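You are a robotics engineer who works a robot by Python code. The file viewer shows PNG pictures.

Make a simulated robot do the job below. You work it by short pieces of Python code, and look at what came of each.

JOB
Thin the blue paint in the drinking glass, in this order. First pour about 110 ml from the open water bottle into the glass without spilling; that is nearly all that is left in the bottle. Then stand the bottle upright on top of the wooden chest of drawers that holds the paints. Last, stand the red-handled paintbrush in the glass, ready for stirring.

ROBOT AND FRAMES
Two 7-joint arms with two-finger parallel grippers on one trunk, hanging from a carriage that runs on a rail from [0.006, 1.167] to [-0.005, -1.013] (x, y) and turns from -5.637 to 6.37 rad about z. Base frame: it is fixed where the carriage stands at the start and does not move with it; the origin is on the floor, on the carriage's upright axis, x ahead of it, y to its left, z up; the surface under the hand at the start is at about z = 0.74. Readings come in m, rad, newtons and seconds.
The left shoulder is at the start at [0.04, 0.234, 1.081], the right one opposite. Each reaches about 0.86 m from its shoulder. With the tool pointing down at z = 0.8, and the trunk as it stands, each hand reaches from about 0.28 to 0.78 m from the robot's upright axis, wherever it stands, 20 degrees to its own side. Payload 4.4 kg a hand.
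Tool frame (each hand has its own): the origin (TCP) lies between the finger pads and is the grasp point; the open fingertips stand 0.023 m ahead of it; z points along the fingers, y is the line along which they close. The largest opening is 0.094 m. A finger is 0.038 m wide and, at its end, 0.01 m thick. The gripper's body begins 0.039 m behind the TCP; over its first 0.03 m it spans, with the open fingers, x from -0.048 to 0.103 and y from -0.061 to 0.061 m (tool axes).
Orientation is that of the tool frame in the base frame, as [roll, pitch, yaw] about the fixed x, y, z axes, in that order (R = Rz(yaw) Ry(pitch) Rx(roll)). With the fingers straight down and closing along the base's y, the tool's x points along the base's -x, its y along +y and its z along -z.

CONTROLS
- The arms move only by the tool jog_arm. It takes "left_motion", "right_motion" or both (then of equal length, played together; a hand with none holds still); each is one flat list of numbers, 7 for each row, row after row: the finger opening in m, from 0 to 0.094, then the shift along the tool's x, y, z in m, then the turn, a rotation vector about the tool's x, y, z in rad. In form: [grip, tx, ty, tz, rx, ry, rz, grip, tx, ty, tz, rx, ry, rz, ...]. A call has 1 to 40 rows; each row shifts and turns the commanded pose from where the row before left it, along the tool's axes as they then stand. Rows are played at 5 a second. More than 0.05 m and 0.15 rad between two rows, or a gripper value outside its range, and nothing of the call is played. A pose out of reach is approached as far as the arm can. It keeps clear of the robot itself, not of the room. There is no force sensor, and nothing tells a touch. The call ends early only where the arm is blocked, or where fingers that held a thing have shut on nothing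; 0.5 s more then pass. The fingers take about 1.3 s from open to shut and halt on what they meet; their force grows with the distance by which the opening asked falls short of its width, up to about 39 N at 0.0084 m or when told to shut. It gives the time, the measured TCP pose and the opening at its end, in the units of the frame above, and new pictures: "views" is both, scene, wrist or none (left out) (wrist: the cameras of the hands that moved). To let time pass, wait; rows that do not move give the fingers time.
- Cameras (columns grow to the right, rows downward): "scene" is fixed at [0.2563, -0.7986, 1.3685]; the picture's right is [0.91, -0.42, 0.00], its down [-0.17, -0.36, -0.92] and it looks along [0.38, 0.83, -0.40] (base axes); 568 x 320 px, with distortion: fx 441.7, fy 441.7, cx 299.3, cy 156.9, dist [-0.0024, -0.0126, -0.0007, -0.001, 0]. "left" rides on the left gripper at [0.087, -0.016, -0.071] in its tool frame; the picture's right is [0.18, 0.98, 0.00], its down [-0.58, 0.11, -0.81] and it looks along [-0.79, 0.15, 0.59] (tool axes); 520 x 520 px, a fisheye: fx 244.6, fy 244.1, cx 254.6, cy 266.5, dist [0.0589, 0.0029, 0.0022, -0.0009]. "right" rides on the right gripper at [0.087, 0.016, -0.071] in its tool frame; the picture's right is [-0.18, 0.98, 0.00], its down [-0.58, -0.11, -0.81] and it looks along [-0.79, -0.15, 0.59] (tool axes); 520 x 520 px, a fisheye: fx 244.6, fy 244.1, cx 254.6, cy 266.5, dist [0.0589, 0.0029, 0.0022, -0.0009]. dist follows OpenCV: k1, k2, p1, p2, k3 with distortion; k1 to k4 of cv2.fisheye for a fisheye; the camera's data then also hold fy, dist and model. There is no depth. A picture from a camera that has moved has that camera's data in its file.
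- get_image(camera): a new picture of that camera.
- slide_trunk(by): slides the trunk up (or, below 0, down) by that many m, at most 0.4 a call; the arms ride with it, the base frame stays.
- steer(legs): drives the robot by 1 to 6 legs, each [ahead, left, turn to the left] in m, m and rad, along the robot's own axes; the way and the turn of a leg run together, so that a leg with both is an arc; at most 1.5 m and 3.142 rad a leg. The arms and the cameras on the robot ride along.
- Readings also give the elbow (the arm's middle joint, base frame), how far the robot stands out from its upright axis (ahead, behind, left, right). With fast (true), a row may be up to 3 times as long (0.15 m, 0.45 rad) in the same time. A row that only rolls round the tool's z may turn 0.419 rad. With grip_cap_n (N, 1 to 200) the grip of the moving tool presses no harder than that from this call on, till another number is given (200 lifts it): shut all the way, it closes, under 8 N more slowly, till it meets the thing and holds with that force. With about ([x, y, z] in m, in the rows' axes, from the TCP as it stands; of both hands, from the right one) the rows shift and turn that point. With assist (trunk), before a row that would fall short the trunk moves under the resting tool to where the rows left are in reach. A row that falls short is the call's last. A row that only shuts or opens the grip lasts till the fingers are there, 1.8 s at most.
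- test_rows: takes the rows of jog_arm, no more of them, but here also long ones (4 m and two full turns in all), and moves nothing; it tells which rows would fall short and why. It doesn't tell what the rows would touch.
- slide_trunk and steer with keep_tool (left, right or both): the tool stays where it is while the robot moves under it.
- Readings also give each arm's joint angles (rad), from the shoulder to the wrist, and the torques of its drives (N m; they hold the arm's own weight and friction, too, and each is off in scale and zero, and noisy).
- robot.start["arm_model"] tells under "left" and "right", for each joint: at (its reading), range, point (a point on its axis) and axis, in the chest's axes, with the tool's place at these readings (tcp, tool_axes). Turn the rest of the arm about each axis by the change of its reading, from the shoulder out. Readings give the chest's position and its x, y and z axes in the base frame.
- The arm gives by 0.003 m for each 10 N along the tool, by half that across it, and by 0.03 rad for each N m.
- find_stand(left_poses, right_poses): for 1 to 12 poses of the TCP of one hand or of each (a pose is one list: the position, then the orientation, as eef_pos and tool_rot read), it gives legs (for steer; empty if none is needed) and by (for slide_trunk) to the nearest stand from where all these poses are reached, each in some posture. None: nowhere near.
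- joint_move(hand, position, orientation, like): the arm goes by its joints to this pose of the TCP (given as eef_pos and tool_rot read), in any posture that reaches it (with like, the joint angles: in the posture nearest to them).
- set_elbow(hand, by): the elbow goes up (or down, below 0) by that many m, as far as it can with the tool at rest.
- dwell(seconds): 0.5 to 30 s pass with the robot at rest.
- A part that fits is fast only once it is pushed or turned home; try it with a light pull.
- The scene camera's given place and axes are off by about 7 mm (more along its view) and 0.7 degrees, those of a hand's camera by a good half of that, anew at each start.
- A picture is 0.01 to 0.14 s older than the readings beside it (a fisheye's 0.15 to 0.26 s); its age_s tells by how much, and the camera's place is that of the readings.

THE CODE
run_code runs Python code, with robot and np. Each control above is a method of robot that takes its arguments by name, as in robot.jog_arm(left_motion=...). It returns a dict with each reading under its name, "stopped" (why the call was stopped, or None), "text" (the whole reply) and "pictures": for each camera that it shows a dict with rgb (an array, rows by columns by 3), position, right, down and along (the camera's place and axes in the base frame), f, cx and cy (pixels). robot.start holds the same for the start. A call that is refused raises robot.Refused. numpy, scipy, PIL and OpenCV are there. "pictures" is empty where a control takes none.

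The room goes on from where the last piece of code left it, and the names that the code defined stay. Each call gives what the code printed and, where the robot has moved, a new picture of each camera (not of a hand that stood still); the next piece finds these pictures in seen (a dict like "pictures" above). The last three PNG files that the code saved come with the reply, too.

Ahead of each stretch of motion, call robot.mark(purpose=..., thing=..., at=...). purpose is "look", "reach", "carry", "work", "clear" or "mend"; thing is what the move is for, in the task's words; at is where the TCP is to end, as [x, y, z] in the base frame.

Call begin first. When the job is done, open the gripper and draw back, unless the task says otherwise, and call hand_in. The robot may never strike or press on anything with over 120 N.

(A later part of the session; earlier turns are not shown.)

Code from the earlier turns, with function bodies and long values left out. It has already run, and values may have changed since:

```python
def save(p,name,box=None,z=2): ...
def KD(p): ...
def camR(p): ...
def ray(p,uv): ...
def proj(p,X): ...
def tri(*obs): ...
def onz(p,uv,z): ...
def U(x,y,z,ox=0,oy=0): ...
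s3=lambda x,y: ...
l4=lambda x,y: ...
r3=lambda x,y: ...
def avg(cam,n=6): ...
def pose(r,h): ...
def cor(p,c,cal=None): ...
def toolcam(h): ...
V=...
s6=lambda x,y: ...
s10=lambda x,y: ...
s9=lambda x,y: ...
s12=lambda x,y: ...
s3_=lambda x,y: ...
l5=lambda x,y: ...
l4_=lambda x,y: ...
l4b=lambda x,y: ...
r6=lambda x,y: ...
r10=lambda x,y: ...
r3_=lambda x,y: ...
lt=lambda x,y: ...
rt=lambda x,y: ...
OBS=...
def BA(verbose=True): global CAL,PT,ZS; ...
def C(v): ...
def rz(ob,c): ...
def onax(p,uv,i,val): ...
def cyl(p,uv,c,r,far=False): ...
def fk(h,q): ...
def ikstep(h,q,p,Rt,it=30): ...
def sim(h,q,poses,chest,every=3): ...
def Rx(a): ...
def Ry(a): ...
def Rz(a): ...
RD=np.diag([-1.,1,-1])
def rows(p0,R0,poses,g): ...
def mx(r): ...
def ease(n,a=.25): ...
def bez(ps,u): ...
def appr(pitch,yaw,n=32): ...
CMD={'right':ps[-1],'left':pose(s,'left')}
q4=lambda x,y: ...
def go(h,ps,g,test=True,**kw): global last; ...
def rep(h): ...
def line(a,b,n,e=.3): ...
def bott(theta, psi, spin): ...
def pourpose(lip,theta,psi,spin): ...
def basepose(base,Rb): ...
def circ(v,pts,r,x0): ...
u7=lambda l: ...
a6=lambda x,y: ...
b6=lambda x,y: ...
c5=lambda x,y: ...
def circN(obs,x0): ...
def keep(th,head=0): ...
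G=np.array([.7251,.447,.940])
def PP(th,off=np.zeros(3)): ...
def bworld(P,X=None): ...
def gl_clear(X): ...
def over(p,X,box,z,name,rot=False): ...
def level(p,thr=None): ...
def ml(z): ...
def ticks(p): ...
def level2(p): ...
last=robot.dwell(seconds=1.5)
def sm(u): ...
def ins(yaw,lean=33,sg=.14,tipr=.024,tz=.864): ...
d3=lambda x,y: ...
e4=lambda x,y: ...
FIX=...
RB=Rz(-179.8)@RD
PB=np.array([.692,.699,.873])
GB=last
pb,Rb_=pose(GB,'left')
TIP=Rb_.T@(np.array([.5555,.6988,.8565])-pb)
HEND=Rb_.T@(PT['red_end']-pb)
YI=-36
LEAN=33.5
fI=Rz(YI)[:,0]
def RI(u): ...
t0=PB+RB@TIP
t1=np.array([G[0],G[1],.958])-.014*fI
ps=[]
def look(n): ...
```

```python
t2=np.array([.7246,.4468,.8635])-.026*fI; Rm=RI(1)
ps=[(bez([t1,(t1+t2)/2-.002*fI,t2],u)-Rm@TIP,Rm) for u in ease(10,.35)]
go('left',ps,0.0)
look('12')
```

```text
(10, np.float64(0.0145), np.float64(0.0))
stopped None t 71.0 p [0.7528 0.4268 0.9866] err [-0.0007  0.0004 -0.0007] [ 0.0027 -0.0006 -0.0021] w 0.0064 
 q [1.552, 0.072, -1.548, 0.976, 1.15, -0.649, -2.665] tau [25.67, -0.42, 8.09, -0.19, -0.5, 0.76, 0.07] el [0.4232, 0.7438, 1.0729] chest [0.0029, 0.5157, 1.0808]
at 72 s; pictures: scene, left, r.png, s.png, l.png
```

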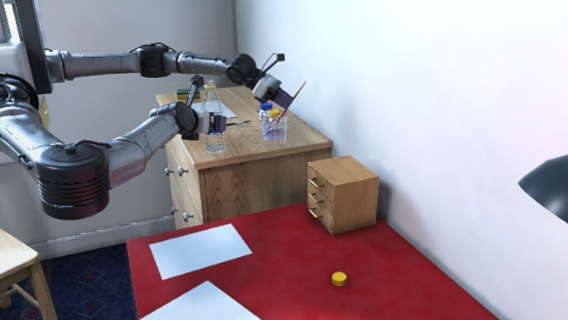

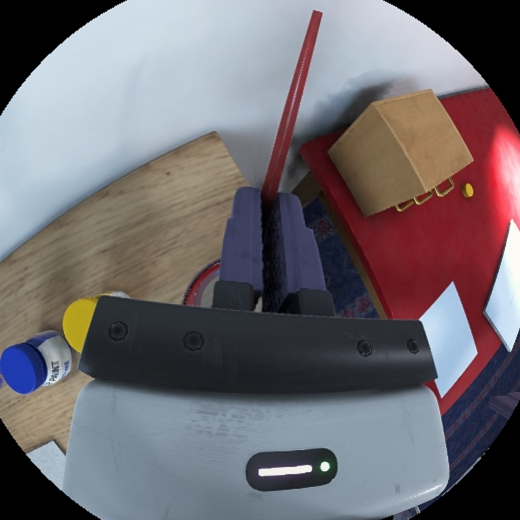

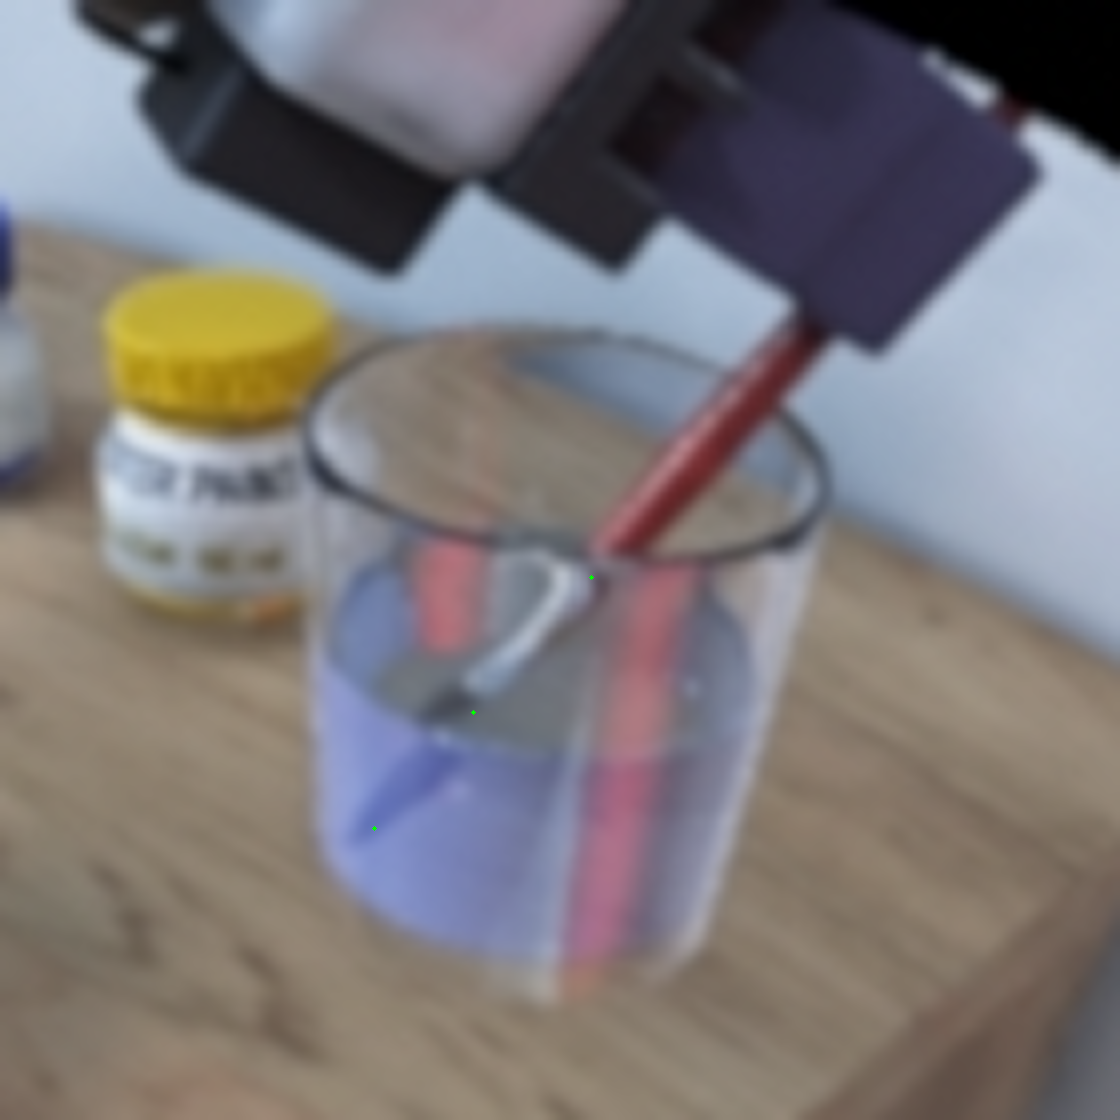

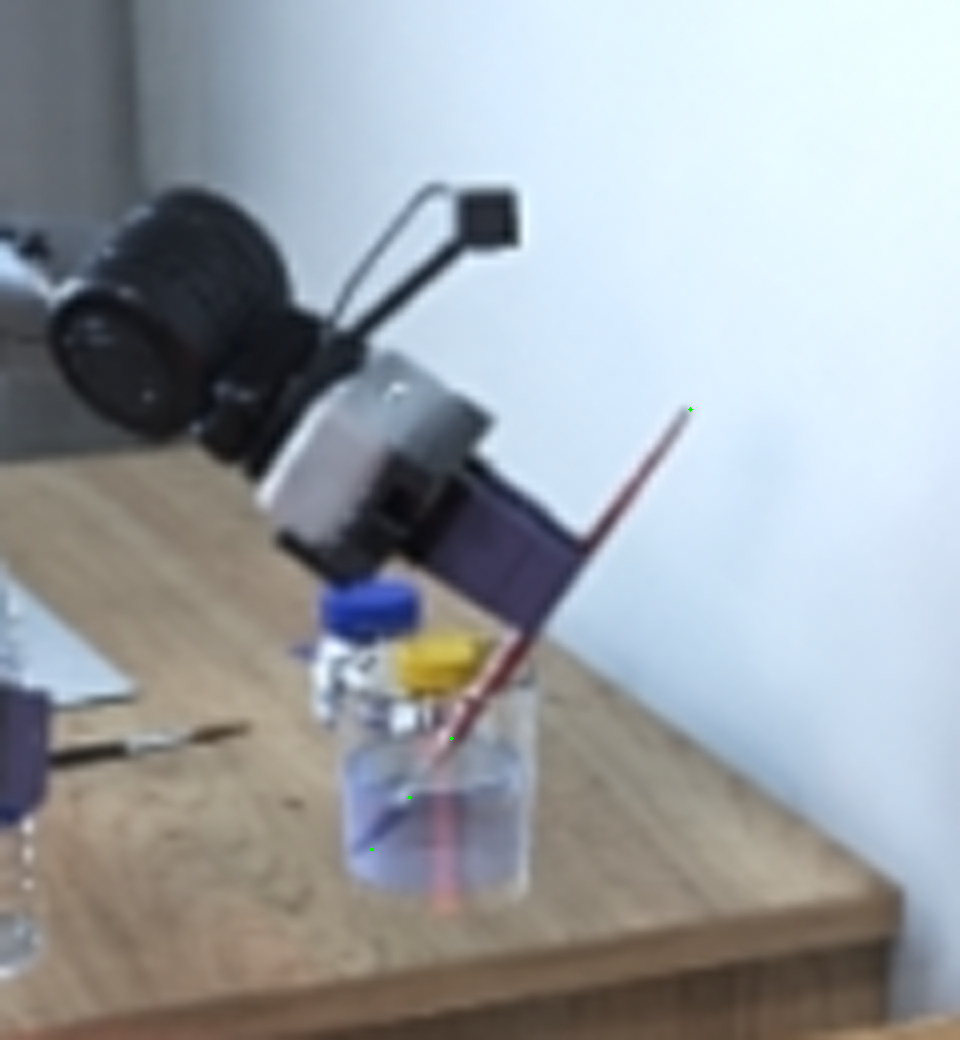

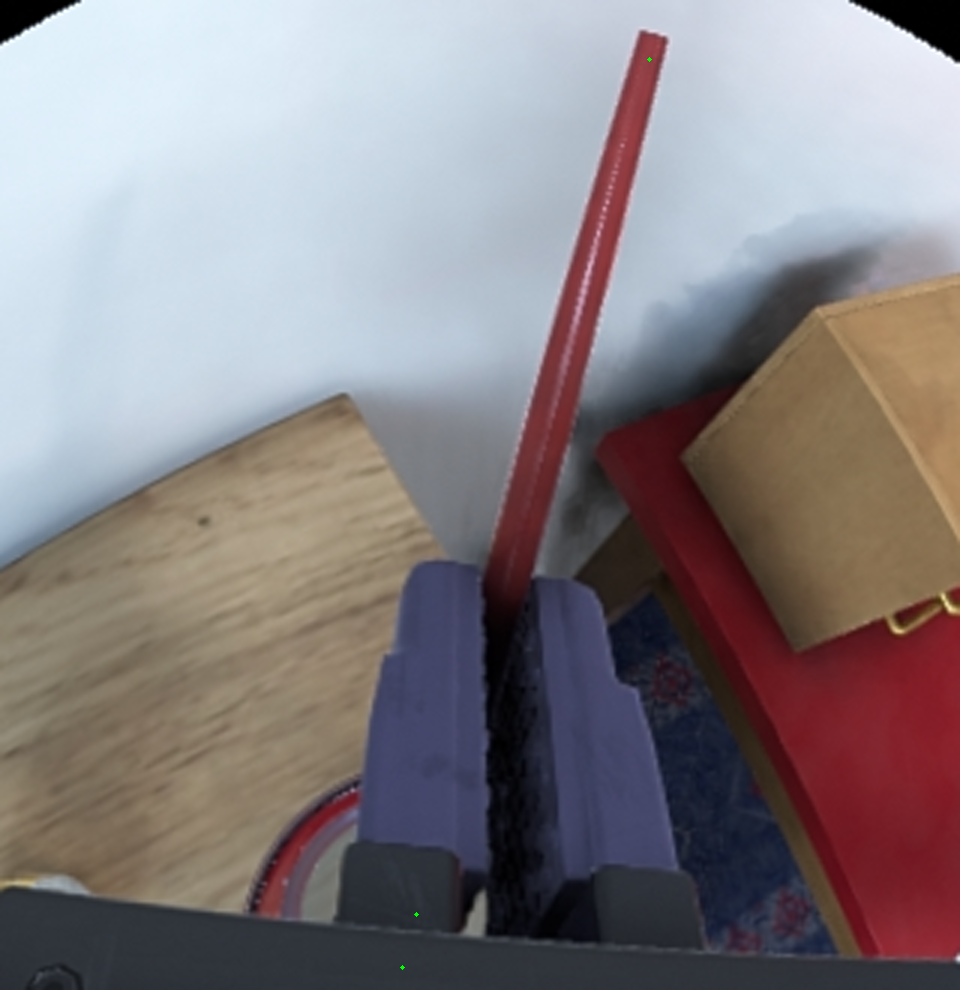

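```python
a=CMD['left']; E2=a[0]-.11*a[1][:,2]+[0,.03,.02]
ps=[(bez([a[0],a[0]-.06*a[1][:,2],E2],u),a[1]) for u in ease(8)]
robot.mark(purpose='clear',thing='red-handled paintbrush',at=E2.tolist())
go('left',[a]+ps,[.035]+list(np.linspace(.045,.094,8)))
last=robot.dwell(seconds=2)
Lf,Rf,Sf=avg('left',3),avg('right',3),avg('scene',3)
save(Rf,'r.png',(100,0,460,240),4); save(Sf,'s.png',(150,20,360,180),6)
print(last['text'])
```

```text
(9, np.float64(0.0248), np.float64(0.0))
stopped None t 74.9 p [0.6784 0.5132 1.0672] err [-0.0009  0.0029 -0.0008] [-0.0021 -0.0045  0.0034] w 0.0937 
 q [1.669, 0.405, -1.504, 1.508, 1.094, -0.833, -2.456] tau [23.05, -1.09, 10.19, -1.1, -0.6, 0.69, -0.01] el [0.3964, 0.8665, 1.1169] chest [0.0029, 0.5157, 1.0808]
clock: 77.0
left_eef_pos: [0.6785, 0.513, 1.0668]
left_tool_rot: [3.138, -0.988, -0.62]
left_width: 0.0937
left_joint angles: [1.669, 0.405, -1.504, 1.506, 1.094, -0.833, -2.456]
left_joint torques: [24.06, -0.5, 10.38, -0.83, -0.59, 0.68, 0.06]
left_elbow: [0.3964, 0.8665, 1.1169]
right_eef_pos: [0.4739, 0.3151, 0.991]
right_tool_rot: [3.138, -1.224, 0.91]
right_width: 0.094
right_joint angles: [1.312, 1.25, -1.398, 2.283, -1.99, 0.363, 0.33]
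right_joint torques: [16.9, 3.03, 9.9, 0.88, -0.38, -1.3, 0.07]
right_elbow: [0.1818, -0.0642, 1.0517]
trunk travel left (down, up): [-0.218, 0.552]
robot x, y, heading: [0.0054, 0.5178, -0.005]
stands out: [0.733, 0.094, 0.423, 0.651]
chest position: [0.0029, 0.5157, 1.0808]
chest axes: [[1.0, -0.0047, 0.0], [0.0047, 1.0, 0.0], [0.0, 0.0, 1.0]]
at 77 s; pictures: scene, left, r.png, s.png
```

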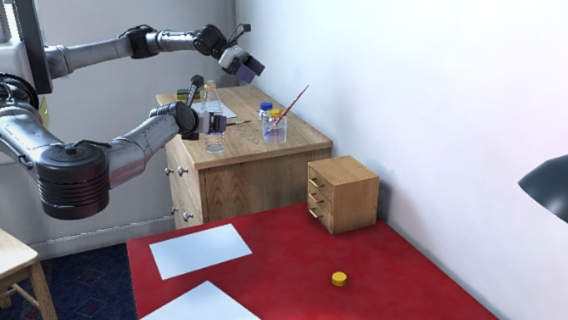

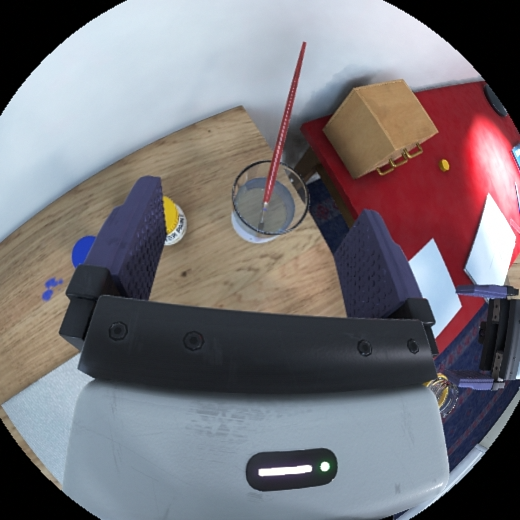

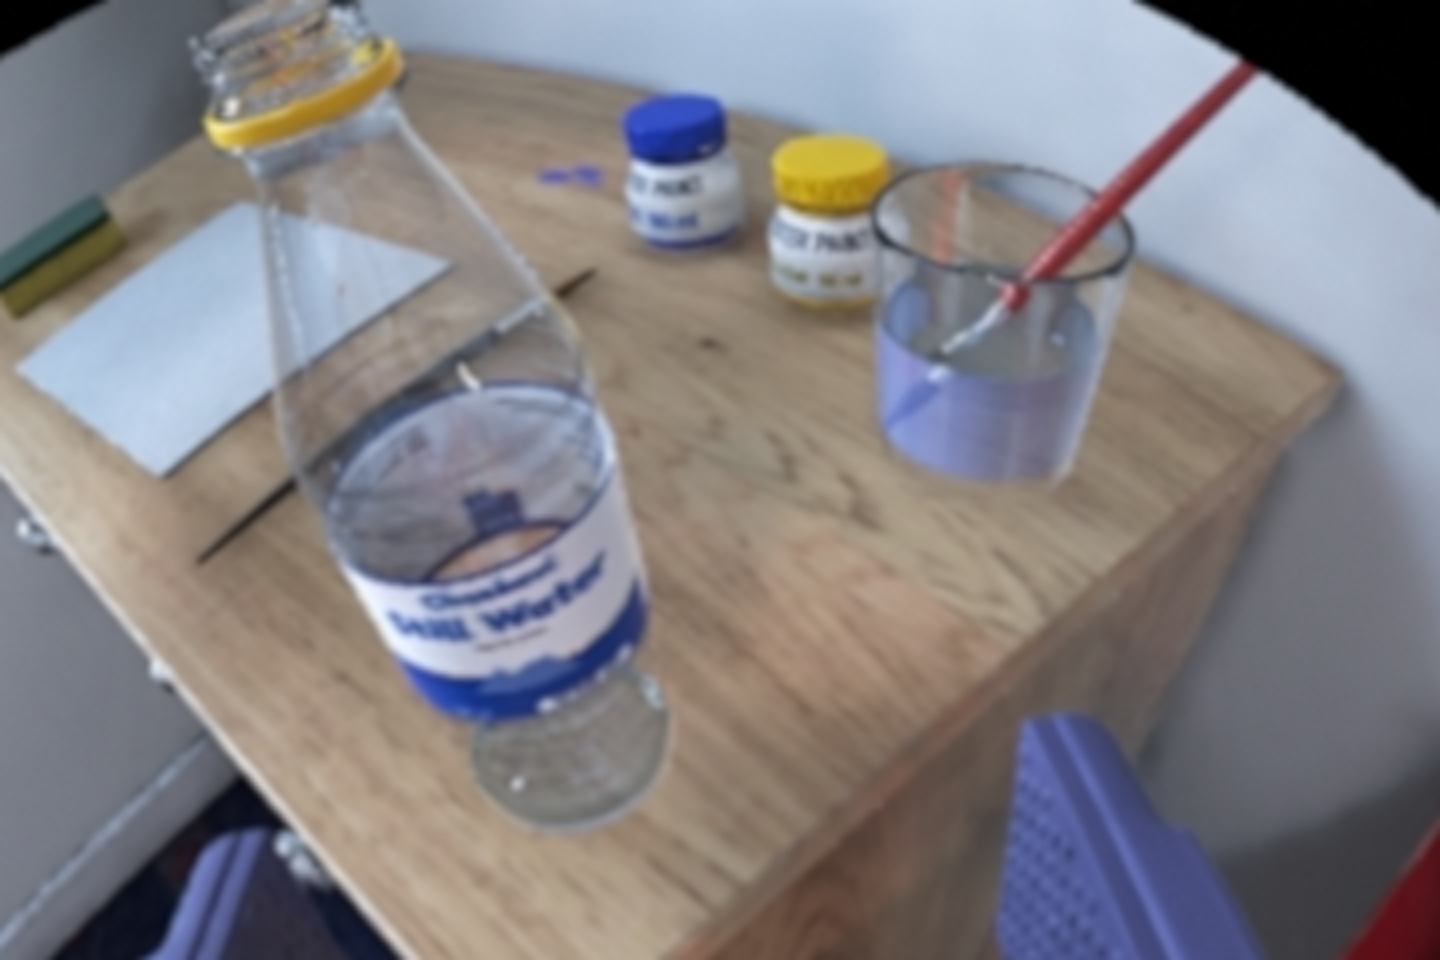

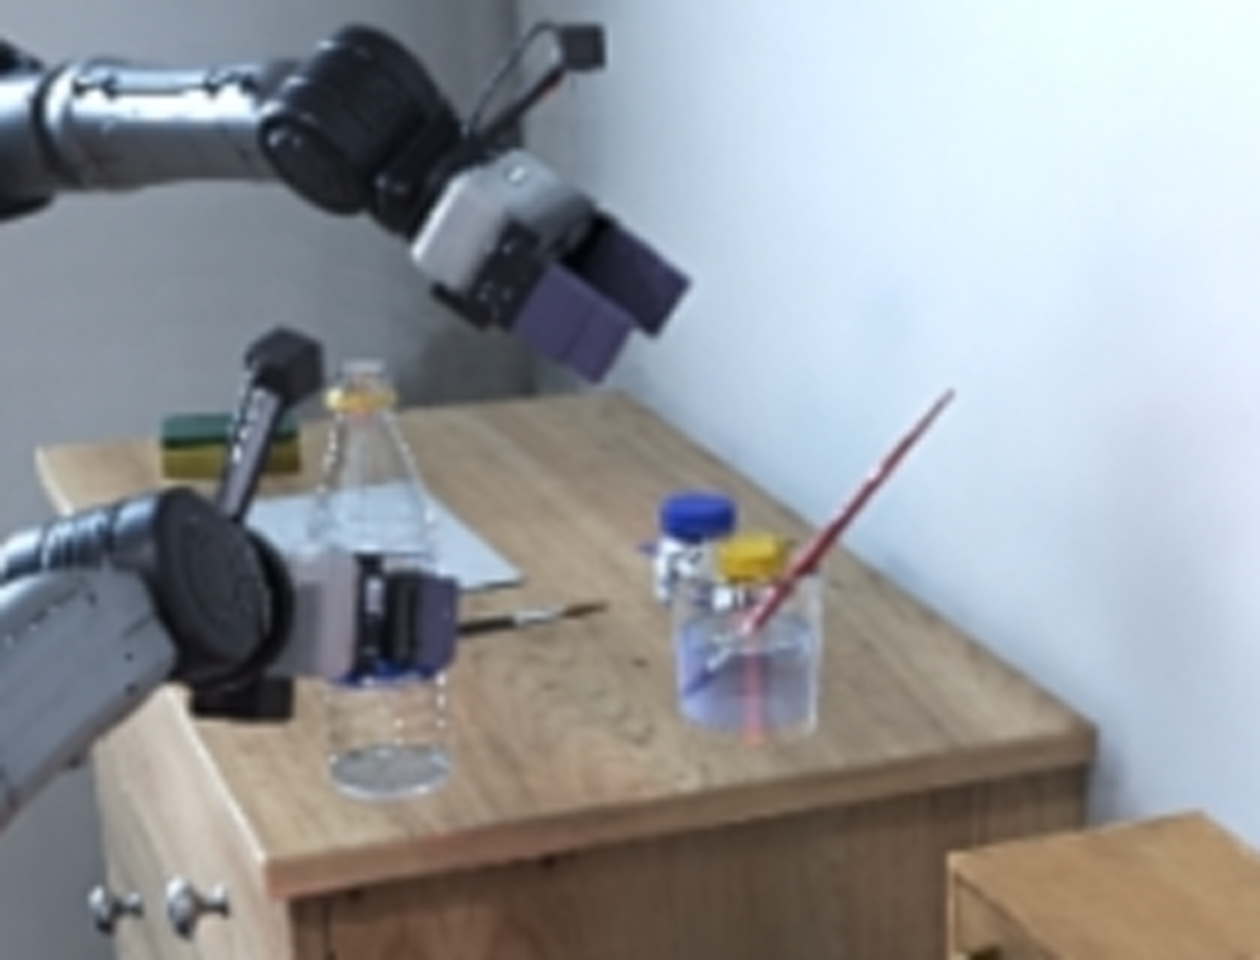

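```python
last=robot.dwell(seconds=3)
L2=avg('left',3)
save(np.concatenate([Lf['rgb'][20:290,190:350],L2['rgb'][20:290,190:350]],1),'l.png',None,4)
```

```text
at 80 s; pictures: scene, l.png
```

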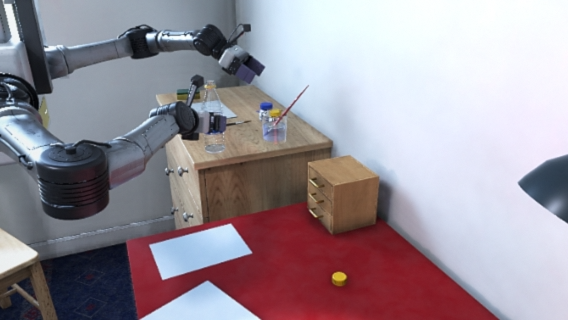

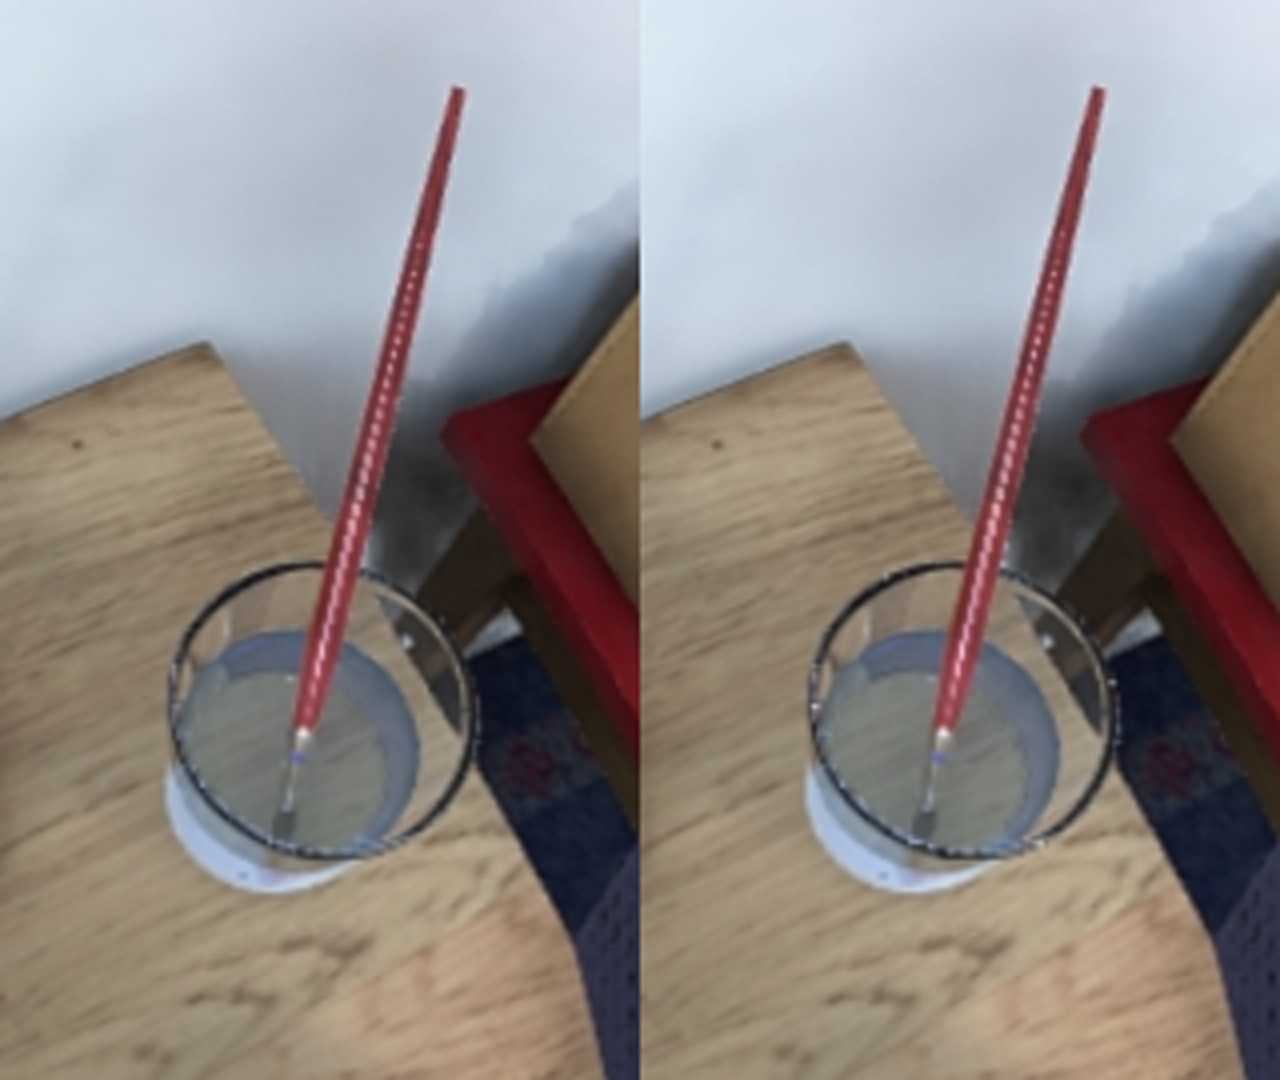

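Request:
hand_in()

```text
Handed in.
```

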